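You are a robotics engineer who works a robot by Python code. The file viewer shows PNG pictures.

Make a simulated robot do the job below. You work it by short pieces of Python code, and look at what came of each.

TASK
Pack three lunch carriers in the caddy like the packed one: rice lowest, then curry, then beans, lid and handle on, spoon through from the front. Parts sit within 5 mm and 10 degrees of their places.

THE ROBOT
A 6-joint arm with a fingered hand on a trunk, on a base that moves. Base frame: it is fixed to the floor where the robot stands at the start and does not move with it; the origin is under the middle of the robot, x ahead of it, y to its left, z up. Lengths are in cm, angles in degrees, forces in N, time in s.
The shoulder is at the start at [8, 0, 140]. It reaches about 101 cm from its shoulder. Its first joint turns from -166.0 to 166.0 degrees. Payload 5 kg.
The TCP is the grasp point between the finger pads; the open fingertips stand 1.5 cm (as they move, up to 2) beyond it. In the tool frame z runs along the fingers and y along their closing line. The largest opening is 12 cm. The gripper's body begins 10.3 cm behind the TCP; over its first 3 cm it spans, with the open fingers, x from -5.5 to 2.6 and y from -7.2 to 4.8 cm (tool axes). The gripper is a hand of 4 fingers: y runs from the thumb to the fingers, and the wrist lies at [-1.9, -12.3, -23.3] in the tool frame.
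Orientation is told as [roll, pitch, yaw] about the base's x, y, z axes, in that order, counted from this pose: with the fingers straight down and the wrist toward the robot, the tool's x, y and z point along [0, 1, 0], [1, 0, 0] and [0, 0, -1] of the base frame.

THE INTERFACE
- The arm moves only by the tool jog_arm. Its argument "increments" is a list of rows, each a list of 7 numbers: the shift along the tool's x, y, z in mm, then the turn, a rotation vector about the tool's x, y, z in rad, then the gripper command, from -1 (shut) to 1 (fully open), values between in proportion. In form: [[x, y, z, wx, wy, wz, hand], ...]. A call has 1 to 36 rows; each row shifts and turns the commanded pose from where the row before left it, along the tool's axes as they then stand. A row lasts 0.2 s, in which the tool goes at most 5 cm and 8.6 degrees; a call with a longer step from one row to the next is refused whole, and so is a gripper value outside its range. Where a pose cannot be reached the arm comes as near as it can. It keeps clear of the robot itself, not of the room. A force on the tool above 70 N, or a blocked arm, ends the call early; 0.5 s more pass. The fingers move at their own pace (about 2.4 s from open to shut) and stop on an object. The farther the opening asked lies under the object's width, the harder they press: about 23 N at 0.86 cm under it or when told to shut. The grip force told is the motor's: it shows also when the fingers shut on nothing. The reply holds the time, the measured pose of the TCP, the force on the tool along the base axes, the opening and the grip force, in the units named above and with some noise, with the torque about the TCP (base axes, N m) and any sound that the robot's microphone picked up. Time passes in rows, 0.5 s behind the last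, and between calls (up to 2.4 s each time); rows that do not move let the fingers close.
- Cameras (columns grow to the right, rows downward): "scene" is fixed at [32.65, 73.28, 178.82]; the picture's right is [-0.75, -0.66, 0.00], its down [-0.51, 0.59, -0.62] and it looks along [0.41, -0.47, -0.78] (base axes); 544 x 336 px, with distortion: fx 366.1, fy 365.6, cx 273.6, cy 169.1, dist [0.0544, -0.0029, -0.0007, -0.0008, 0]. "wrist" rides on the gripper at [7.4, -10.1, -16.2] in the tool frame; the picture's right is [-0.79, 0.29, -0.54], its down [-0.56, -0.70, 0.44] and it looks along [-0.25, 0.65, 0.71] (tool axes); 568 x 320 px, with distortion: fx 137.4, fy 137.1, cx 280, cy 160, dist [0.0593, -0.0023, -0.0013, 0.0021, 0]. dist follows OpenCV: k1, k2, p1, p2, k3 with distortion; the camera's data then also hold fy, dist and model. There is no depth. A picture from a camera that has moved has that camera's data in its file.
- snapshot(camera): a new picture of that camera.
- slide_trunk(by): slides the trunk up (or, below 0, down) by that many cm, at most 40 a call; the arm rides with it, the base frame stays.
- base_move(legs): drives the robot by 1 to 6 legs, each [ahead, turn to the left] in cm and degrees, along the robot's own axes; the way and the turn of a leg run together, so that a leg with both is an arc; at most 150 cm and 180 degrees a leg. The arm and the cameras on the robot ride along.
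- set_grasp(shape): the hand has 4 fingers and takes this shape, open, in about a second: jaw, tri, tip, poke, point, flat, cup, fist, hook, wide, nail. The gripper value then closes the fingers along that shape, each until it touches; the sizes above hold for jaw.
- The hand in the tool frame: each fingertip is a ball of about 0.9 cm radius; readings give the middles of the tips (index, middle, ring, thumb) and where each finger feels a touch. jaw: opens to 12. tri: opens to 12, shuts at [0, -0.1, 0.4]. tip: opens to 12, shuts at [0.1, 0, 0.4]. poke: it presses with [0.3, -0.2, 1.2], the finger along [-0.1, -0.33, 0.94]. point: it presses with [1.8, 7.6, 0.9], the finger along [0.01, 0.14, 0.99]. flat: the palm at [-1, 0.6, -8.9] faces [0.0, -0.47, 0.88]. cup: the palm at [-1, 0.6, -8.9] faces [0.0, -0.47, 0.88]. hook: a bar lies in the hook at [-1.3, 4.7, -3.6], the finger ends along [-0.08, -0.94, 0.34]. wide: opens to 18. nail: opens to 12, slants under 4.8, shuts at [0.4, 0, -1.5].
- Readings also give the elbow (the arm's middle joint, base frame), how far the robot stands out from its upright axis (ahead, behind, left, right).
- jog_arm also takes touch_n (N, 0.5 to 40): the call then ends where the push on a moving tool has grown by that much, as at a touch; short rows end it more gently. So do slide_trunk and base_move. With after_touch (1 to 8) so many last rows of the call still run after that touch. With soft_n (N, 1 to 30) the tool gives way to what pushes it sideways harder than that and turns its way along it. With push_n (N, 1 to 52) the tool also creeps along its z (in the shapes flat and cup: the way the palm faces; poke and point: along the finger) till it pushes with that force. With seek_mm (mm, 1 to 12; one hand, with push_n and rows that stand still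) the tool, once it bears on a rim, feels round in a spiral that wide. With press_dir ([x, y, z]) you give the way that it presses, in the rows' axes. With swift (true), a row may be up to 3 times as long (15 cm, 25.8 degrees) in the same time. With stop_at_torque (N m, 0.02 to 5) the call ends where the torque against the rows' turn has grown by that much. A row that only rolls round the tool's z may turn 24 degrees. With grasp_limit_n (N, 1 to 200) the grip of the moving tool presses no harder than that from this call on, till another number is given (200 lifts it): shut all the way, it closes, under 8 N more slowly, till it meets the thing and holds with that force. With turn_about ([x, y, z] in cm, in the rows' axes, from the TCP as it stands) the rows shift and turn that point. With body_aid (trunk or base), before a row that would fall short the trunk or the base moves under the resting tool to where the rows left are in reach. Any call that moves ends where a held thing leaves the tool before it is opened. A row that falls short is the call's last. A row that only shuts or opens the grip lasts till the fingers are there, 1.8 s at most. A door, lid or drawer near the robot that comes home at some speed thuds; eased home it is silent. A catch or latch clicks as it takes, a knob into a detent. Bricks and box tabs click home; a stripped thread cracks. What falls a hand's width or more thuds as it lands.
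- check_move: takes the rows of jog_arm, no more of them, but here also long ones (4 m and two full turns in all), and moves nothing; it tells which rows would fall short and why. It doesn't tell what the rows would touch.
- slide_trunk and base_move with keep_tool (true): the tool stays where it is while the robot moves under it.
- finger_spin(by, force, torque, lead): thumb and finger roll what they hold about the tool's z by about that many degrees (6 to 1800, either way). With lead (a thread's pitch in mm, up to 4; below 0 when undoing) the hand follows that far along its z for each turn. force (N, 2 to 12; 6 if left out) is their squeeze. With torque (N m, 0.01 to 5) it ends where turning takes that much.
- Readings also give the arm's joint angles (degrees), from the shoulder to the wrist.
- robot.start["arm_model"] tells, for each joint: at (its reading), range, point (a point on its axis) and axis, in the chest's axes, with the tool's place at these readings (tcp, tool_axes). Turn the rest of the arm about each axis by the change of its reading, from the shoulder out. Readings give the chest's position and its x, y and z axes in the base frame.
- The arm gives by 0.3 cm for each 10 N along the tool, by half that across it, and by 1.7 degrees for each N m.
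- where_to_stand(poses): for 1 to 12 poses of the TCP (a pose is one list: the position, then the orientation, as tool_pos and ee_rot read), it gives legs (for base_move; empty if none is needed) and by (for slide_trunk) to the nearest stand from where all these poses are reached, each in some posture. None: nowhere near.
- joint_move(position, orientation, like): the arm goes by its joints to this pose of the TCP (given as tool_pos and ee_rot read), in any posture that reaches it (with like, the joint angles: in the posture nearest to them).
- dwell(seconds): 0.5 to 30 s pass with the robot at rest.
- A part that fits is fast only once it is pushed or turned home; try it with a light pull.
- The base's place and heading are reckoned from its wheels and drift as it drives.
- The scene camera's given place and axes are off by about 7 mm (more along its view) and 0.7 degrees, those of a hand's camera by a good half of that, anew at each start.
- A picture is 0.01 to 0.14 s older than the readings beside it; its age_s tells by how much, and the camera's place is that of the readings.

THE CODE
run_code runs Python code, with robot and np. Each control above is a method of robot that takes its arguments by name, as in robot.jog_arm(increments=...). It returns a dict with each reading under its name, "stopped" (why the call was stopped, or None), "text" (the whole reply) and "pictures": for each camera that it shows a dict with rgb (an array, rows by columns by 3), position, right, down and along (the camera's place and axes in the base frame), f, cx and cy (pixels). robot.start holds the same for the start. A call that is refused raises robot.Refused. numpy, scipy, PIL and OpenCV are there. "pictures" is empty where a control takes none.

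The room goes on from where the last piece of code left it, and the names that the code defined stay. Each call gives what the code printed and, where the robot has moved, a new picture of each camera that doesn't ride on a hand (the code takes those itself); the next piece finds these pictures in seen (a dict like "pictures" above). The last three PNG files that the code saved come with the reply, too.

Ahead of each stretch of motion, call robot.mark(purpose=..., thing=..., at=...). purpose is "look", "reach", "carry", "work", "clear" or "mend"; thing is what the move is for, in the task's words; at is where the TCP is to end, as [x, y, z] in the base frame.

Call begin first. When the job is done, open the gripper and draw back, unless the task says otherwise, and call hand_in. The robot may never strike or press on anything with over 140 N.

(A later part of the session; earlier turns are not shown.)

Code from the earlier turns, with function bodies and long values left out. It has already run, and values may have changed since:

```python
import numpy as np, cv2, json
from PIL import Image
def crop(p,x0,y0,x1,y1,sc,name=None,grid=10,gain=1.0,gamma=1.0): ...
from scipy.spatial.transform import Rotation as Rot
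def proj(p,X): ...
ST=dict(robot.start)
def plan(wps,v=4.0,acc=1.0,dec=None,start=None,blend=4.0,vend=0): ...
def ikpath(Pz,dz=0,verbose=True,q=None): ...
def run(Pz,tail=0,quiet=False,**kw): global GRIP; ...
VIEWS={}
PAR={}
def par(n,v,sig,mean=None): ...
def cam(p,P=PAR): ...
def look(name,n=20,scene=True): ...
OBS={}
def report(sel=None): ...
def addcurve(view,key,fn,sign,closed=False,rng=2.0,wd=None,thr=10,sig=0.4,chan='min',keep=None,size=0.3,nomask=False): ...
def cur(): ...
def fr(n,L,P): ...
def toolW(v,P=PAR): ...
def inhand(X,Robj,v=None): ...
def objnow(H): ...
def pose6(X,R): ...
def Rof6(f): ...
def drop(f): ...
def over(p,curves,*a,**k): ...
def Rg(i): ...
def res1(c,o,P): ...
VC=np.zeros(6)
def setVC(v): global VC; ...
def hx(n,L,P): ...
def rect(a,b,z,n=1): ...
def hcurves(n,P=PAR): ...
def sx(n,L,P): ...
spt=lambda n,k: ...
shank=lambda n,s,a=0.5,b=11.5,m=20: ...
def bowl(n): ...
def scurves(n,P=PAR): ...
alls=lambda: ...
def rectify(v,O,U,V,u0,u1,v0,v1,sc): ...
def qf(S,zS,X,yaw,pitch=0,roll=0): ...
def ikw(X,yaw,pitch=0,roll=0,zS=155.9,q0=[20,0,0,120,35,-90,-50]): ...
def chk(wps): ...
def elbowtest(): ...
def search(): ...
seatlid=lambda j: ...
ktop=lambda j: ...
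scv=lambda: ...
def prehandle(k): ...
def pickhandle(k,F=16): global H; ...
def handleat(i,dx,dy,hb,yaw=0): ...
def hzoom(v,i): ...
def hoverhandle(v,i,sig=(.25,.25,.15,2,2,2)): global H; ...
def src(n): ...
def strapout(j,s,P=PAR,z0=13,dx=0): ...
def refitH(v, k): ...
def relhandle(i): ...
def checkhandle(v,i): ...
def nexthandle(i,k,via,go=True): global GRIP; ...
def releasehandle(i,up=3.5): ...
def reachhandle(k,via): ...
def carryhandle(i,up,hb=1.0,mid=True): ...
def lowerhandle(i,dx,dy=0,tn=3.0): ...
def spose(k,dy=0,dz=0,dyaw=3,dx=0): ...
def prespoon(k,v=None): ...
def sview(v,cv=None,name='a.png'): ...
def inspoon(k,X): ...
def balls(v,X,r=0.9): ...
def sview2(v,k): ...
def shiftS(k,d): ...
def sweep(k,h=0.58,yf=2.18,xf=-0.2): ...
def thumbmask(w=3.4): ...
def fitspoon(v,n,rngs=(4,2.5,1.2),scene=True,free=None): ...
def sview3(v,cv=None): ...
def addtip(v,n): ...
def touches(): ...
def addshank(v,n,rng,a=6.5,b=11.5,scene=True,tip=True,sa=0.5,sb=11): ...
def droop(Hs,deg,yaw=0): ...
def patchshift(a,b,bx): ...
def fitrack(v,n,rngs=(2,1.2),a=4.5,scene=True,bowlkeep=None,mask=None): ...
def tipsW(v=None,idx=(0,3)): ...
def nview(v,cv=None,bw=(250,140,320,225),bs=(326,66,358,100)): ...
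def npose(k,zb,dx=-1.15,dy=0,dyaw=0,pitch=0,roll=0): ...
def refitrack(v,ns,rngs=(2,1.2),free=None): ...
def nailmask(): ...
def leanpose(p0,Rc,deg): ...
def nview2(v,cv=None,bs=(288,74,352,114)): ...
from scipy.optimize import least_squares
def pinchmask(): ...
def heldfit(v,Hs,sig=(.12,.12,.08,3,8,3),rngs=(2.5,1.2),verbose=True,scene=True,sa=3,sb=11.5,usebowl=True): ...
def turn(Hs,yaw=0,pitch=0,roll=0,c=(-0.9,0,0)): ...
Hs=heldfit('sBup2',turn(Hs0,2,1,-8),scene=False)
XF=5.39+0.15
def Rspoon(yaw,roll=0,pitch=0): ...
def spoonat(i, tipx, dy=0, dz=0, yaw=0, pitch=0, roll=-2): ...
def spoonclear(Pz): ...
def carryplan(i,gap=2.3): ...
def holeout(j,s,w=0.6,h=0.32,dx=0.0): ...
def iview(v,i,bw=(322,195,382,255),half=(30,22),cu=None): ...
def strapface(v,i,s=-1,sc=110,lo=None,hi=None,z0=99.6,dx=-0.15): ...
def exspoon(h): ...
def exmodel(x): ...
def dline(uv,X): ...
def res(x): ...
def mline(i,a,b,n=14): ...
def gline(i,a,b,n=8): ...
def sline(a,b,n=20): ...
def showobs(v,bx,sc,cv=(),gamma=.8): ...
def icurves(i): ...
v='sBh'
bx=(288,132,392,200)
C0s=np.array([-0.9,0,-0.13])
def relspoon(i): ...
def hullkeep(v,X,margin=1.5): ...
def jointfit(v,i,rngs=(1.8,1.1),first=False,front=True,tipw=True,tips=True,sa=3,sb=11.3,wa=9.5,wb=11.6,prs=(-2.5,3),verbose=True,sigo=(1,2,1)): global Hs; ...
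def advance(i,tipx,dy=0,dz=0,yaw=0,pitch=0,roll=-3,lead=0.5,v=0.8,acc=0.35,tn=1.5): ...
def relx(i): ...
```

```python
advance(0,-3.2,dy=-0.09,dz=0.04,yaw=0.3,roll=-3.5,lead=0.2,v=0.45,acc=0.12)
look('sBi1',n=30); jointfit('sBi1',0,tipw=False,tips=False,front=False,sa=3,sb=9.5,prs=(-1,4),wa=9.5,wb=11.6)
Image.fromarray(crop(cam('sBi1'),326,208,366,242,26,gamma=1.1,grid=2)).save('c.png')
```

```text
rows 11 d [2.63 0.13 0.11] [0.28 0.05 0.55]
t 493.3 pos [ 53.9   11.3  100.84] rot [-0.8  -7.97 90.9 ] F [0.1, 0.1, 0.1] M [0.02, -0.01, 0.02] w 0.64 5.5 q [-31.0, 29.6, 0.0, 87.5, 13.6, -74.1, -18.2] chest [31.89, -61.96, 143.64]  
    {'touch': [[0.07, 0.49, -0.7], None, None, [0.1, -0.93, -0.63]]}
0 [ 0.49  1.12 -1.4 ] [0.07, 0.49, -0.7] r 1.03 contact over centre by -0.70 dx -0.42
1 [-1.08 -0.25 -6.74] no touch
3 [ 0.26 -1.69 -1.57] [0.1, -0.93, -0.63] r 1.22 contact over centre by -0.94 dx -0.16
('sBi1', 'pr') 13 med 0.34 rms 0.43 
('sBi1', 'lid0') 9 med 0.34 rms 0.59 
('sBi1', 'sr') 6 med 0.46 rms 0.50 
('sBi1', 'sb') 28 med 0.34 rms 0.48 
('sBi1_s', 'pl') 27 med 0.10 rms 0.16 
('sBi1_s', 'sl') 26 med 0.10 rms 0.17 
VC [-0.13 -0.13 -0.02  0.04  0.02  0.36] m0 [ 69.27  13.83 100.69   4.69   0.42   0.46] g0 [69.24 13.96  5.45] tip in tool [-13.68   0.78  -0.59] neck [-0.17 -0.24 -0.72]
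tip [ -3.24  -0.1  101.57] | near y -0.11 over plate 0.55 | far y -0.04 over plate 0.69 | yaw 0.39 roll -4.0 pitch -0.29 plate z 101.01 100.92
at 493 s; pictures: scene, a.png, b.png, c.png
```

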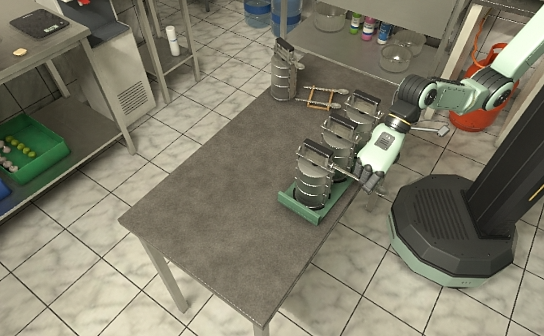

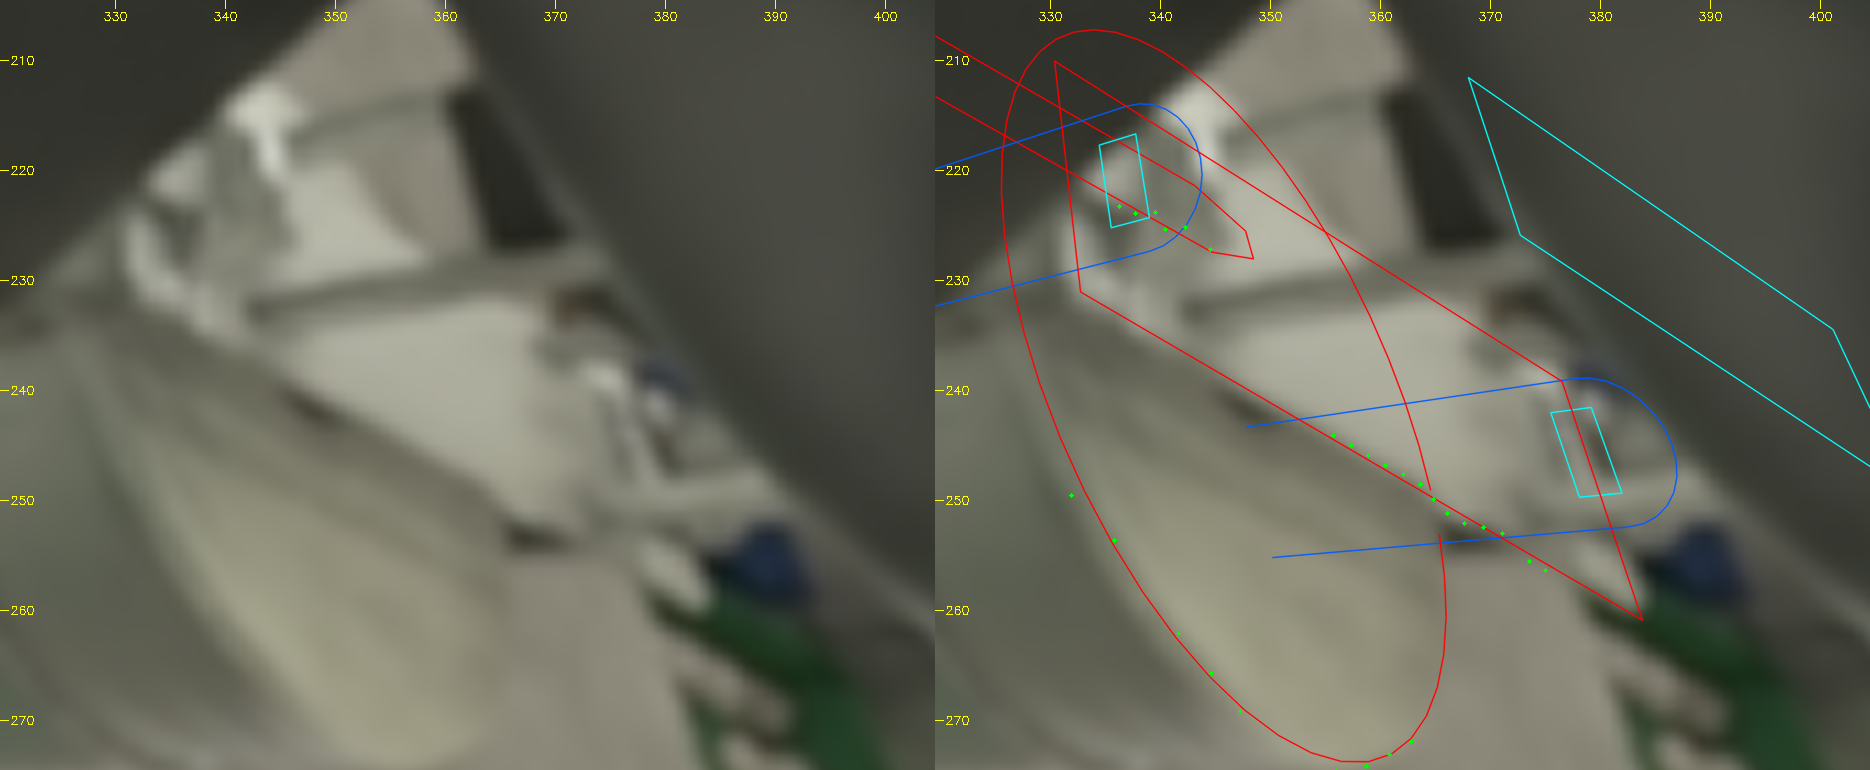

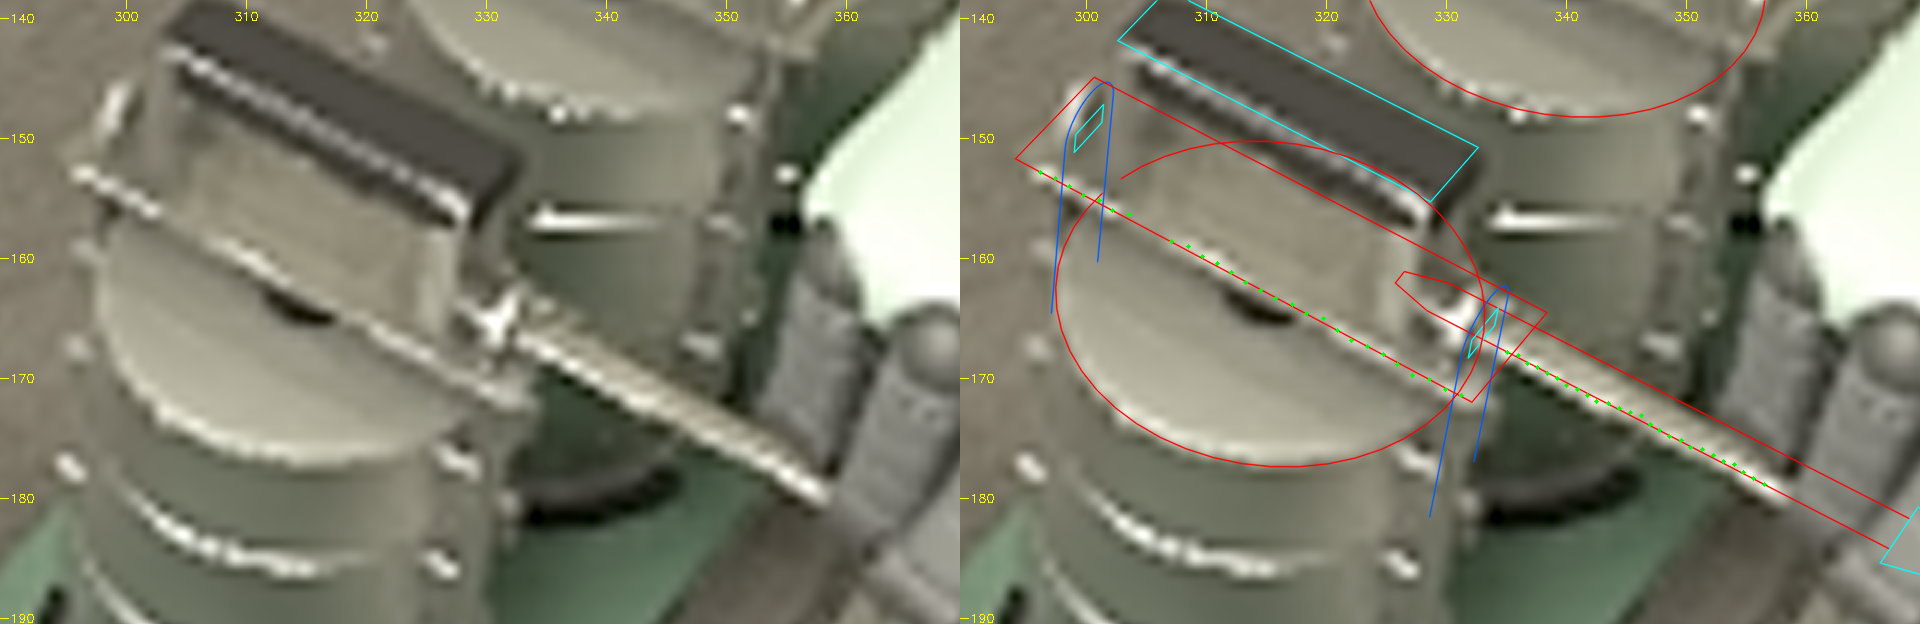

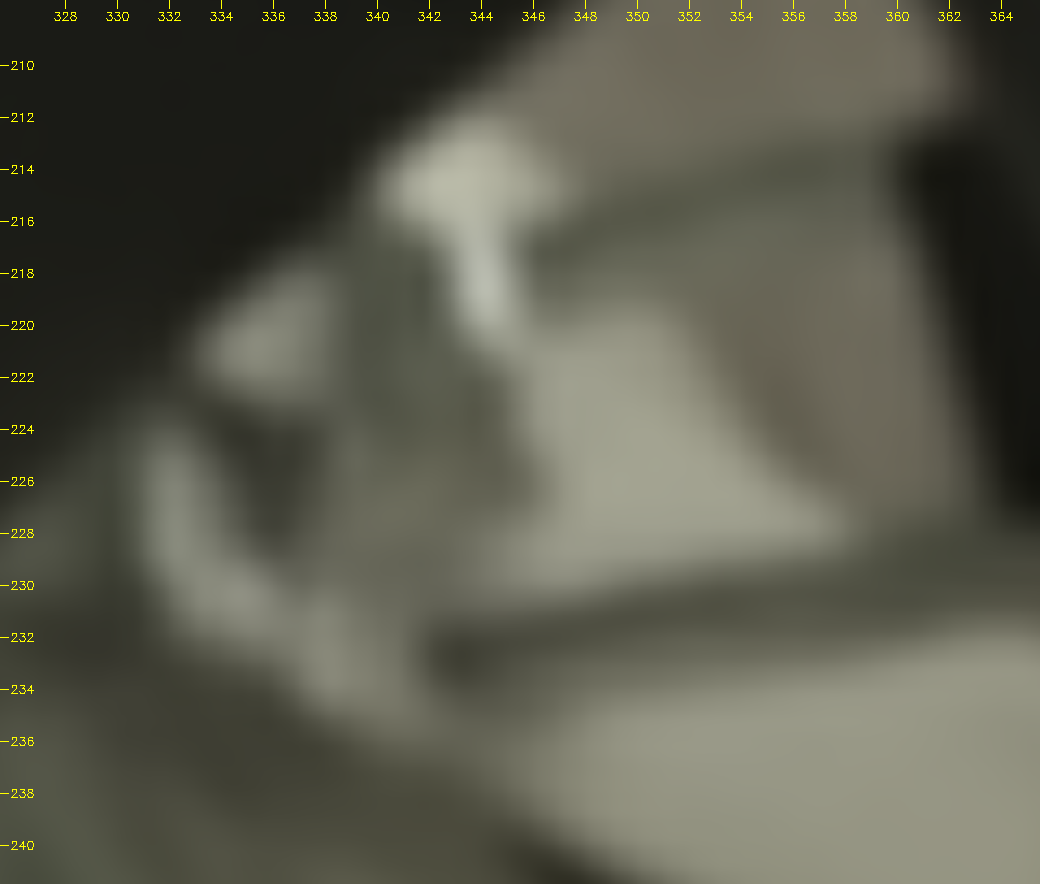

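```python
advance(0,4.6,dy=-0.03,dz=0.06,yaw=0.4,roll=-3.5,lead=1.5,v=0.5,acc=0.25)
look('sBi2',n=30); jointfit('sBi2',0,tipw=False,tips=False,front=False,sa=5,sb=11.3,prs=(1,4),wa=9.8,wb=11.6)
Image.fromarray(crop(cam('sBi2'),326,208,366,242,26,gamma=1.1,grid=2)).save('c.png')
```

```text
rows 18 d [ 7.8   0.76 -0.03] [0.5  0.34 0.01]
t 497.4 pos [ 61.6   11.95 100.66] rot [-0.2  -8.65 90.99] F [-0.3, -0.1, 0.6] M [0.01, 0.01, -0.01] w 0.64 5.6 q [-23.8, 34.6, 0.0, 78.2, 19.7, -71.4, -26.1] chest [31.88, -61.96, 143.64]  
    {'touch': [[0.29, 0.48, -0.71], None, None, [0.09, -1.0, -0.7]]}
0 [ 0.49  1.12 -1.4 ] [0.29, 0.48, -0.71] r 0.96 contact over centre by -0.69 dx -0.20
1 [-1.08 -0.25 -6.74] no touch
3 [ 0.26 -1.69 -1.57] [0.09, -1.0, -0.7] r 1.12 contact over centre by -0.87 dx -0.17
('sBi2', 'pr') 10 med 0.21 rms 0.41 
('sBi2', 'lid0') 7 med 0.05 rms 0.15 
('sBi2', 'sr') 7 med 0.05 rms 0.10 
('sBi2', 'sl') 4 med 0.17 rms 0.22 
('sBi2', 'sb') 28 med 0.26 rms 0.31 
('sBi2_s', 'pl') 28 med 0.10 rms 0.21 
('sBi2_s', 'sl') 23 med 0.11 rms 0.13 
VC [-0.17  0.1   0.06  0.04  0.01  0.37] m0 [ 69.27  13.83 100.69   4.69   0.42   0.46] g0 [69.24 13.96  5.45] tip in tool [-13.69   0.68  -0.6 ] neck [-0.18 -0.22 -0.73]
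tip [  4.49   0.04 101.34] | near y 0.02 over plate 0.38 | far y 0.04 over plate 0.41 | yaw 0.09 roll -3.9 pitch 0.29 plate z 101.01 100.92
at 497 s; pictures: scene, a.png, b.png, c.png
```

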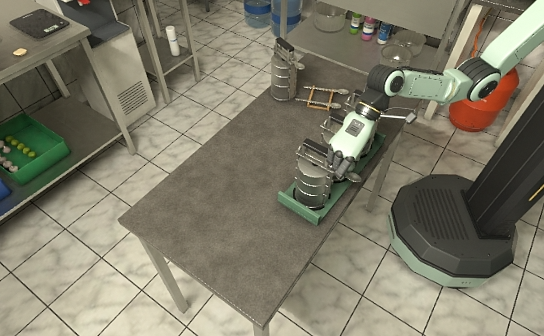

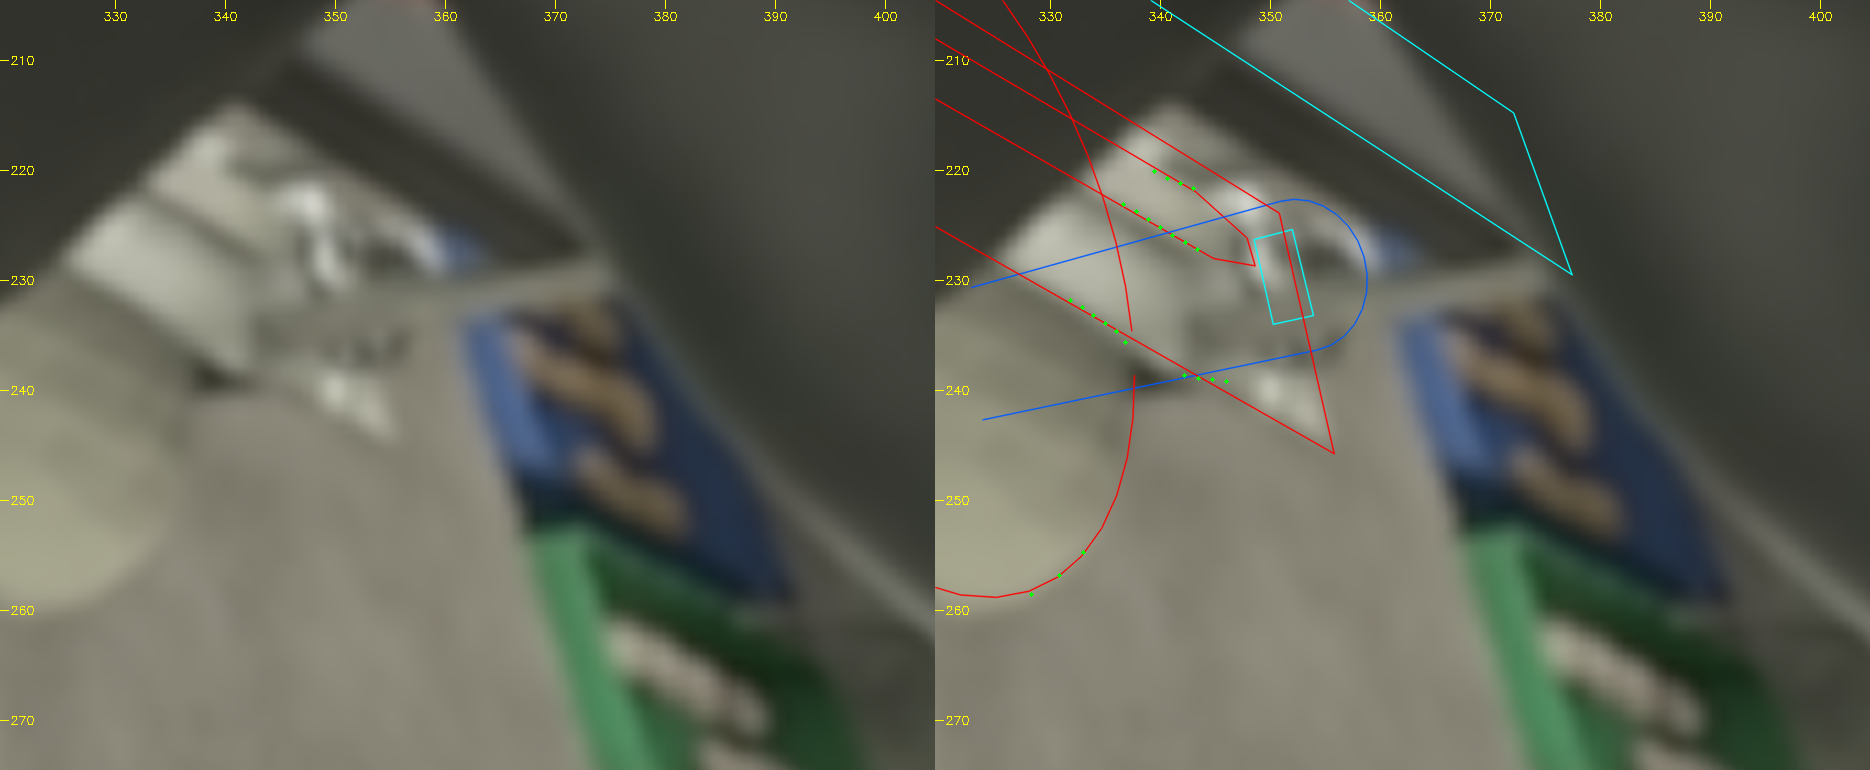

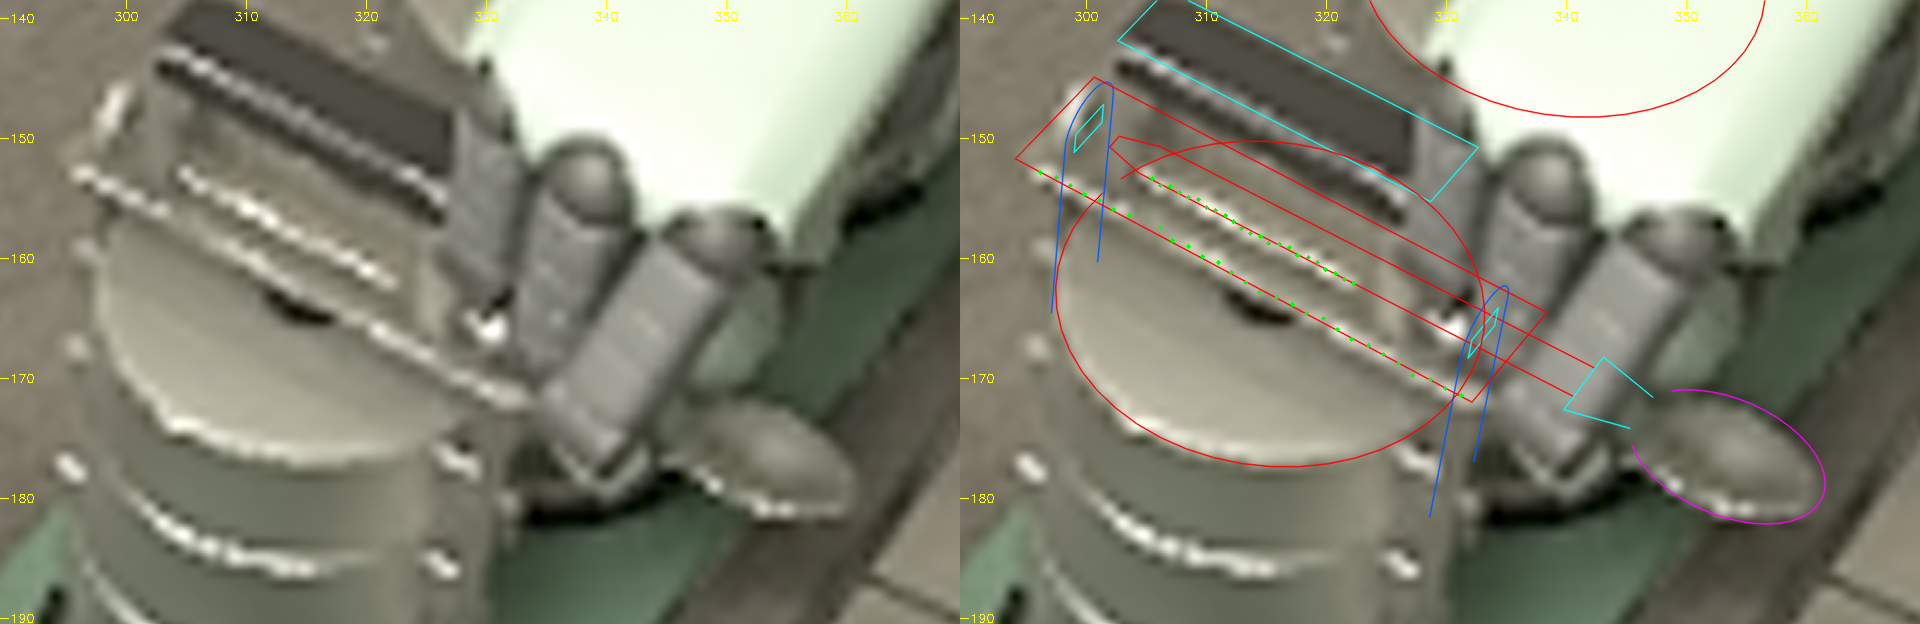

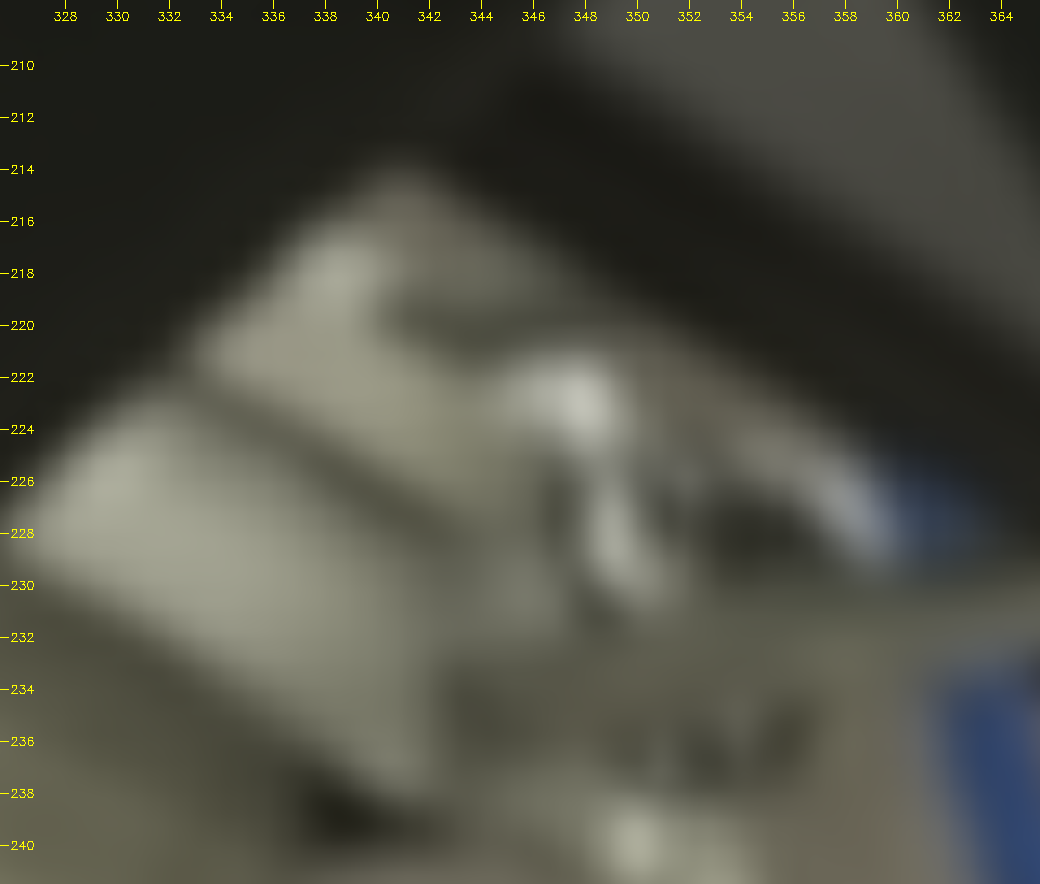

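```python
advance(0,7.1,dy=0.0,dz=0.02,yaw=0.2,roll=-3.5,lead=0.35,v=0.25,acc=0.1)
look('sBi3',n=30); jointfit('sBi3',0,tipw=False,tips=False,front=False,sa=2.5,sb=9,prs=(3.5,5),wa=9.0,wb=10.2)
Image.fromarray(crop(cam('sBi3'),320,204,364,244,22,gamma=1.1,grid=2)).save('c.png')
```

```text
rows 14 d [2.61 0.17 0.02] [ 0.46 -0.26  0.11]
t 499.0 pos [ 62.11  12.12 100.74] rot [-0.73 -8.85 91.  ] F [-1.5, 0.2, 0.2] M [0.0, -0.09, -0.01] w 0.64 5.0 q [-23.4, 34.7, 0.0, 78.0, 19.8, -71.0, -26.8] chest [31.87, -61.97, 143.64] STOP stopped in row 6: the force on the tool changed by as much as was asked; the commanded pose now lies on the row's line, as far along as the tool got
    {'touch': [[0.02, 0.49, -0.7], None, [-4.61, 1.51, -4.28], [0.09, -0.98, -0.66]], 'stopped in row 6': "the force on the tool changed by as much as was asked; the commanded pose now lies on the row's line, as far along as the tool got"}
0 [ 0.49  1.12 -1.4 ] [0.02, 0.49, -0.7] r 1.05 contact over centre by -0.70 dx -0.47
1 [-1.08 -0.25 -6.74] no touch
3 [ 0.26 -1.69 -1.57] [0.09, -0.98, -0.66] r 1.17 contact over centre by -0.91 dx -0.17
('sBi3', 'pr') 9 med 0.18 rms 0.24 
('sBi3', 'lid0') 8 med 0.23 rms 0.49 
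('sBi3', 'sr') 5 med 0.01 rms 0.02 
('sBi3', 'sb') 29 med 0.16 rms 0.34 
('sBi3_s', 'pl') 27 med 0.55 rms 0.57 
('sBi3_s', 'sl') 24 med 0.07 rms 0.16 
VC [-0.11  0.04  0.14  0.05  0.01  0.36] m0 [ 69.27  13.83 100.69   4.69   0.42   0.46] g0 [69.24 13.96  5.45] tip in tool [-13.68   0.57  -0.75] neck [-0.17 -0.24 -0.73]
tip [  5.04  -0.05 101.75] | near y 0.04 over plate 0.60 | far y -0.05 over plate 0.83 | yaw -0.49 roll -3.7 pitch -0.76 plate z 101.01 100.92
at 499 s; pictures: scene, a.png, b.png, c.png
```

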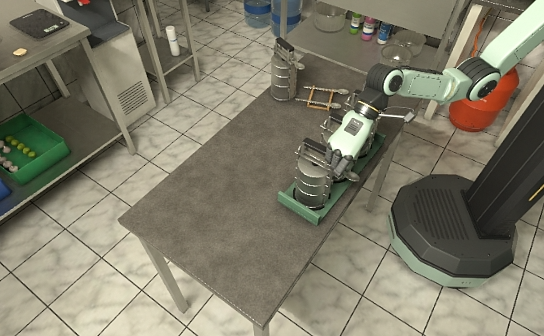

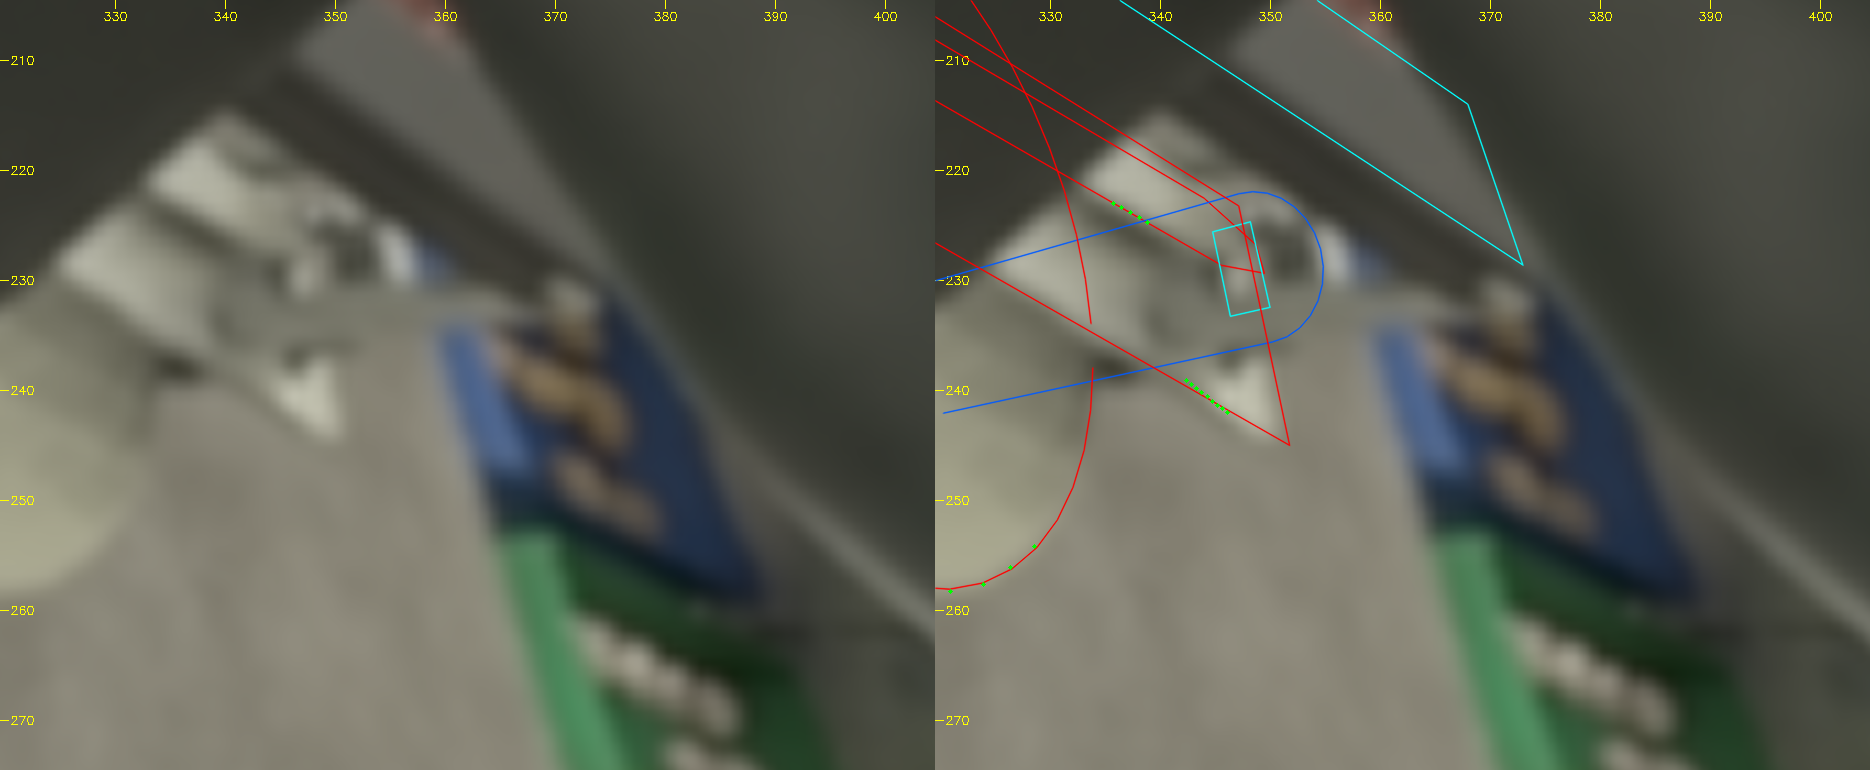

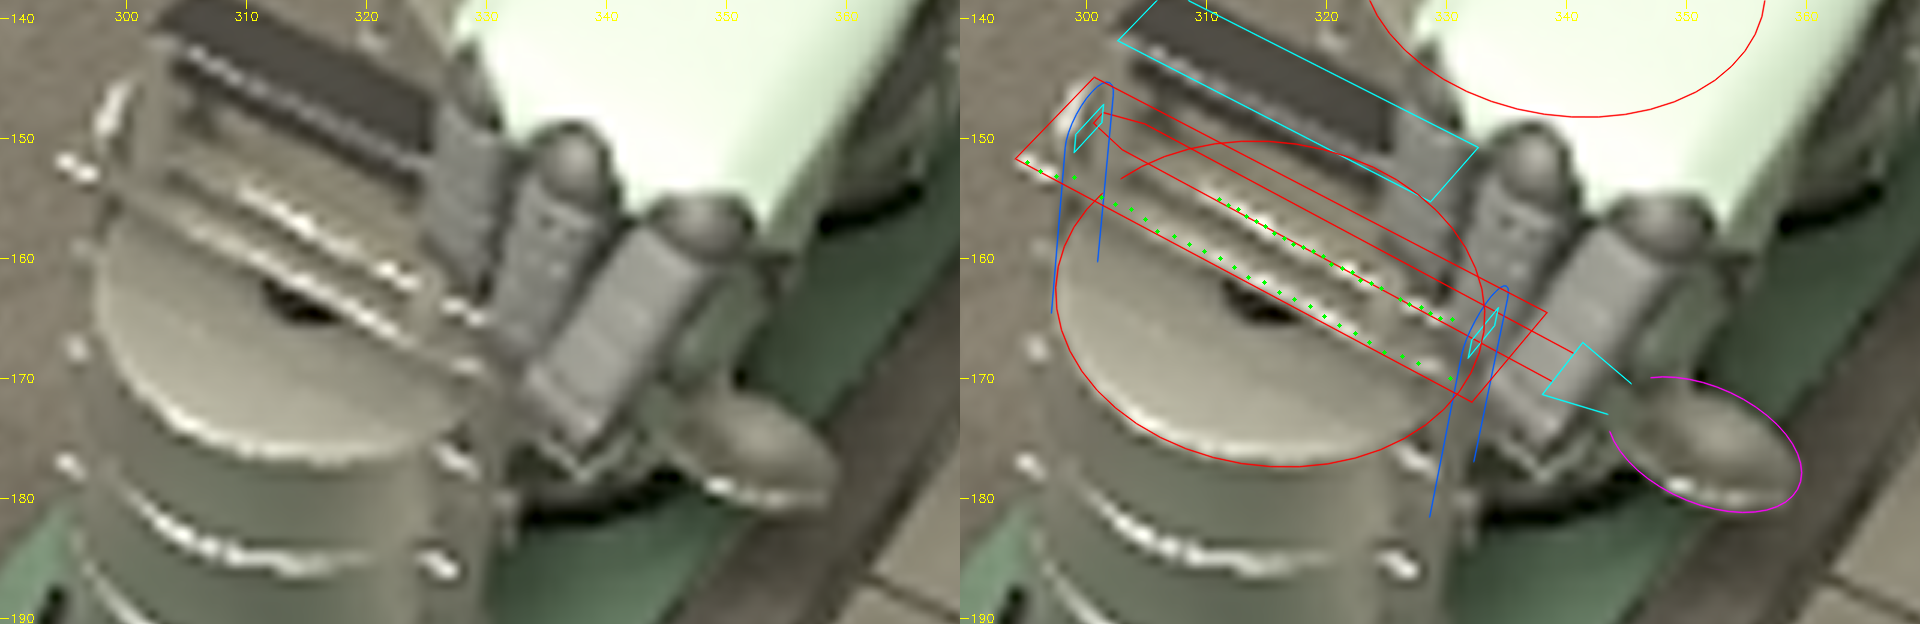

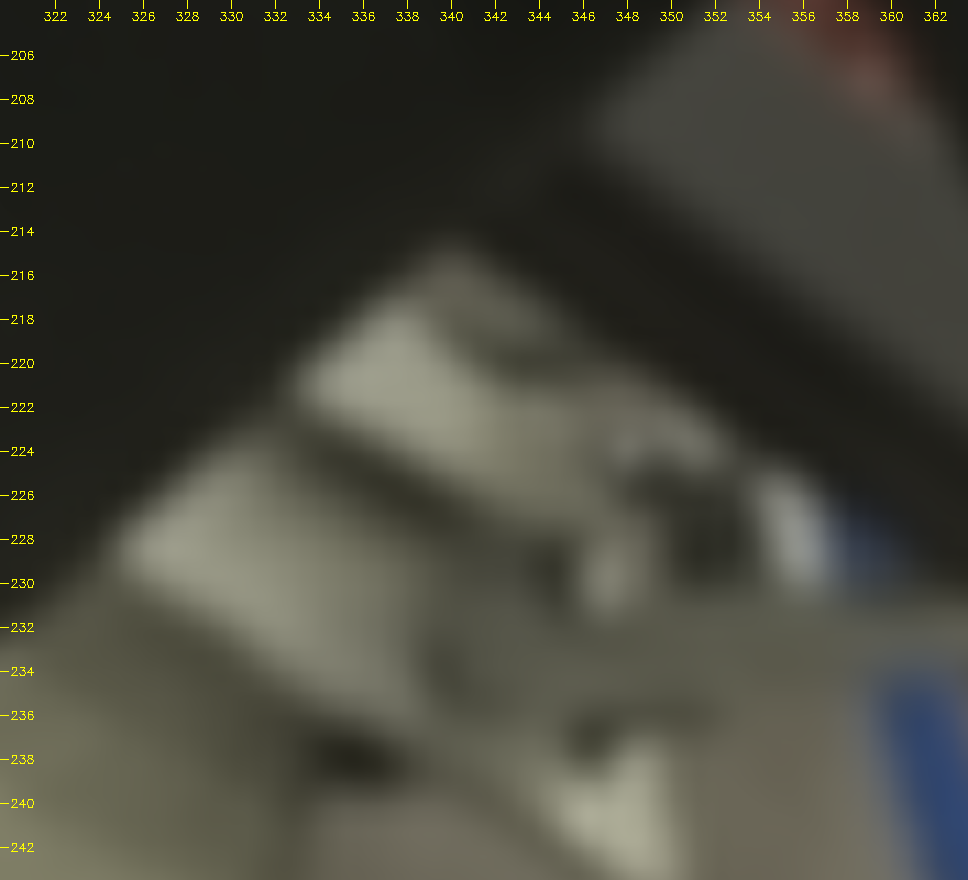

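```python
print(ST['text'])
t,R=toolW('sBi3'); fr0=lambda X:((np.atleast_2d(X)-np.r_[PAR['g0'][:2],0])@Rg(0)).round(2)
print('ring touch',fr0(t+R@[-4.61,1.51,-4.28]),'tips',fr0(t+np.array(ST['fingertips'])@R.T))
ims=[]
for v,bx in(('sBh_s',(362,150,402,204)),('sBi3_s',(316,134,356,188))):
    t,R=toolW(v); X=t+np.array(VIEWS[v[:-2]]['st']['fingertips']+[[-4.61,1.51,-4.28]])@R.T
    ims+=[crop(cam(v),*bx,12,gamma=.7),over(cam(v),balls(v,X[:4])+balls(v,X[4:],0.15),bx,12)]
Image.fromarray(np.hstack(ims)).save('a.png')
```

```text
time: 499.0
tool_pos: [62.13, 12.18, 100.78]
ee_rot: [-0.8, -8.9, 91.0]
ft_force: [-1.5, 0.2, 0.2]
moment: [0.0, -0.09, -0.01]
gripper_width: 0.64
gripper_force: 5.0
shape: nail
fingertips: [[0.49, 1.12, -1.4], [-1.08, -0.25, -6.74], [-3.33, -0.58, -7.66], [0.26, -1.69, -1.57]]
touch: [[0.02, 0.49, -0.7], -, [-4.61, 1.51, -4.28], [0.09, -0.98, -0.66]]
joint angles: [-23.4, 34.7, 0.0, 78.0, 19.8, -71.0, -26.8]
elbow: [49.58, -33.25, 112.6]
joints allow a turn about the tool's z of: [130.0, -60.0]
trunk travel left (down, up): [-71.6, 12.4]
robot x, y, heading: [31.83, -62.14, 40.3]
stands out: [76.8, 29.6, 42.1, 33.8]
chest position: [31.87, -61.97, 143.64]
chest axes: [[0.7616, 0.6481, 0.0001], [-0.6481, 0.7616, -0.0002], [-0.0002, 0.0001, 1.0]]
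stopped in row 6: the force on the tool changed by as much as was asked; the commanded pose now lies on the row's line, as far along as the tool got
ring touch [[ -4.03   0.95 105.4 ]] tips [[ -9.08   1.35 102.43]
 [ -7.72  -0.93 107.51]
 [ -5.52  -1.54 108.4 ]
 [ -9.04  -1.47 102.16]]
at 499 s; pictures: a.png
```

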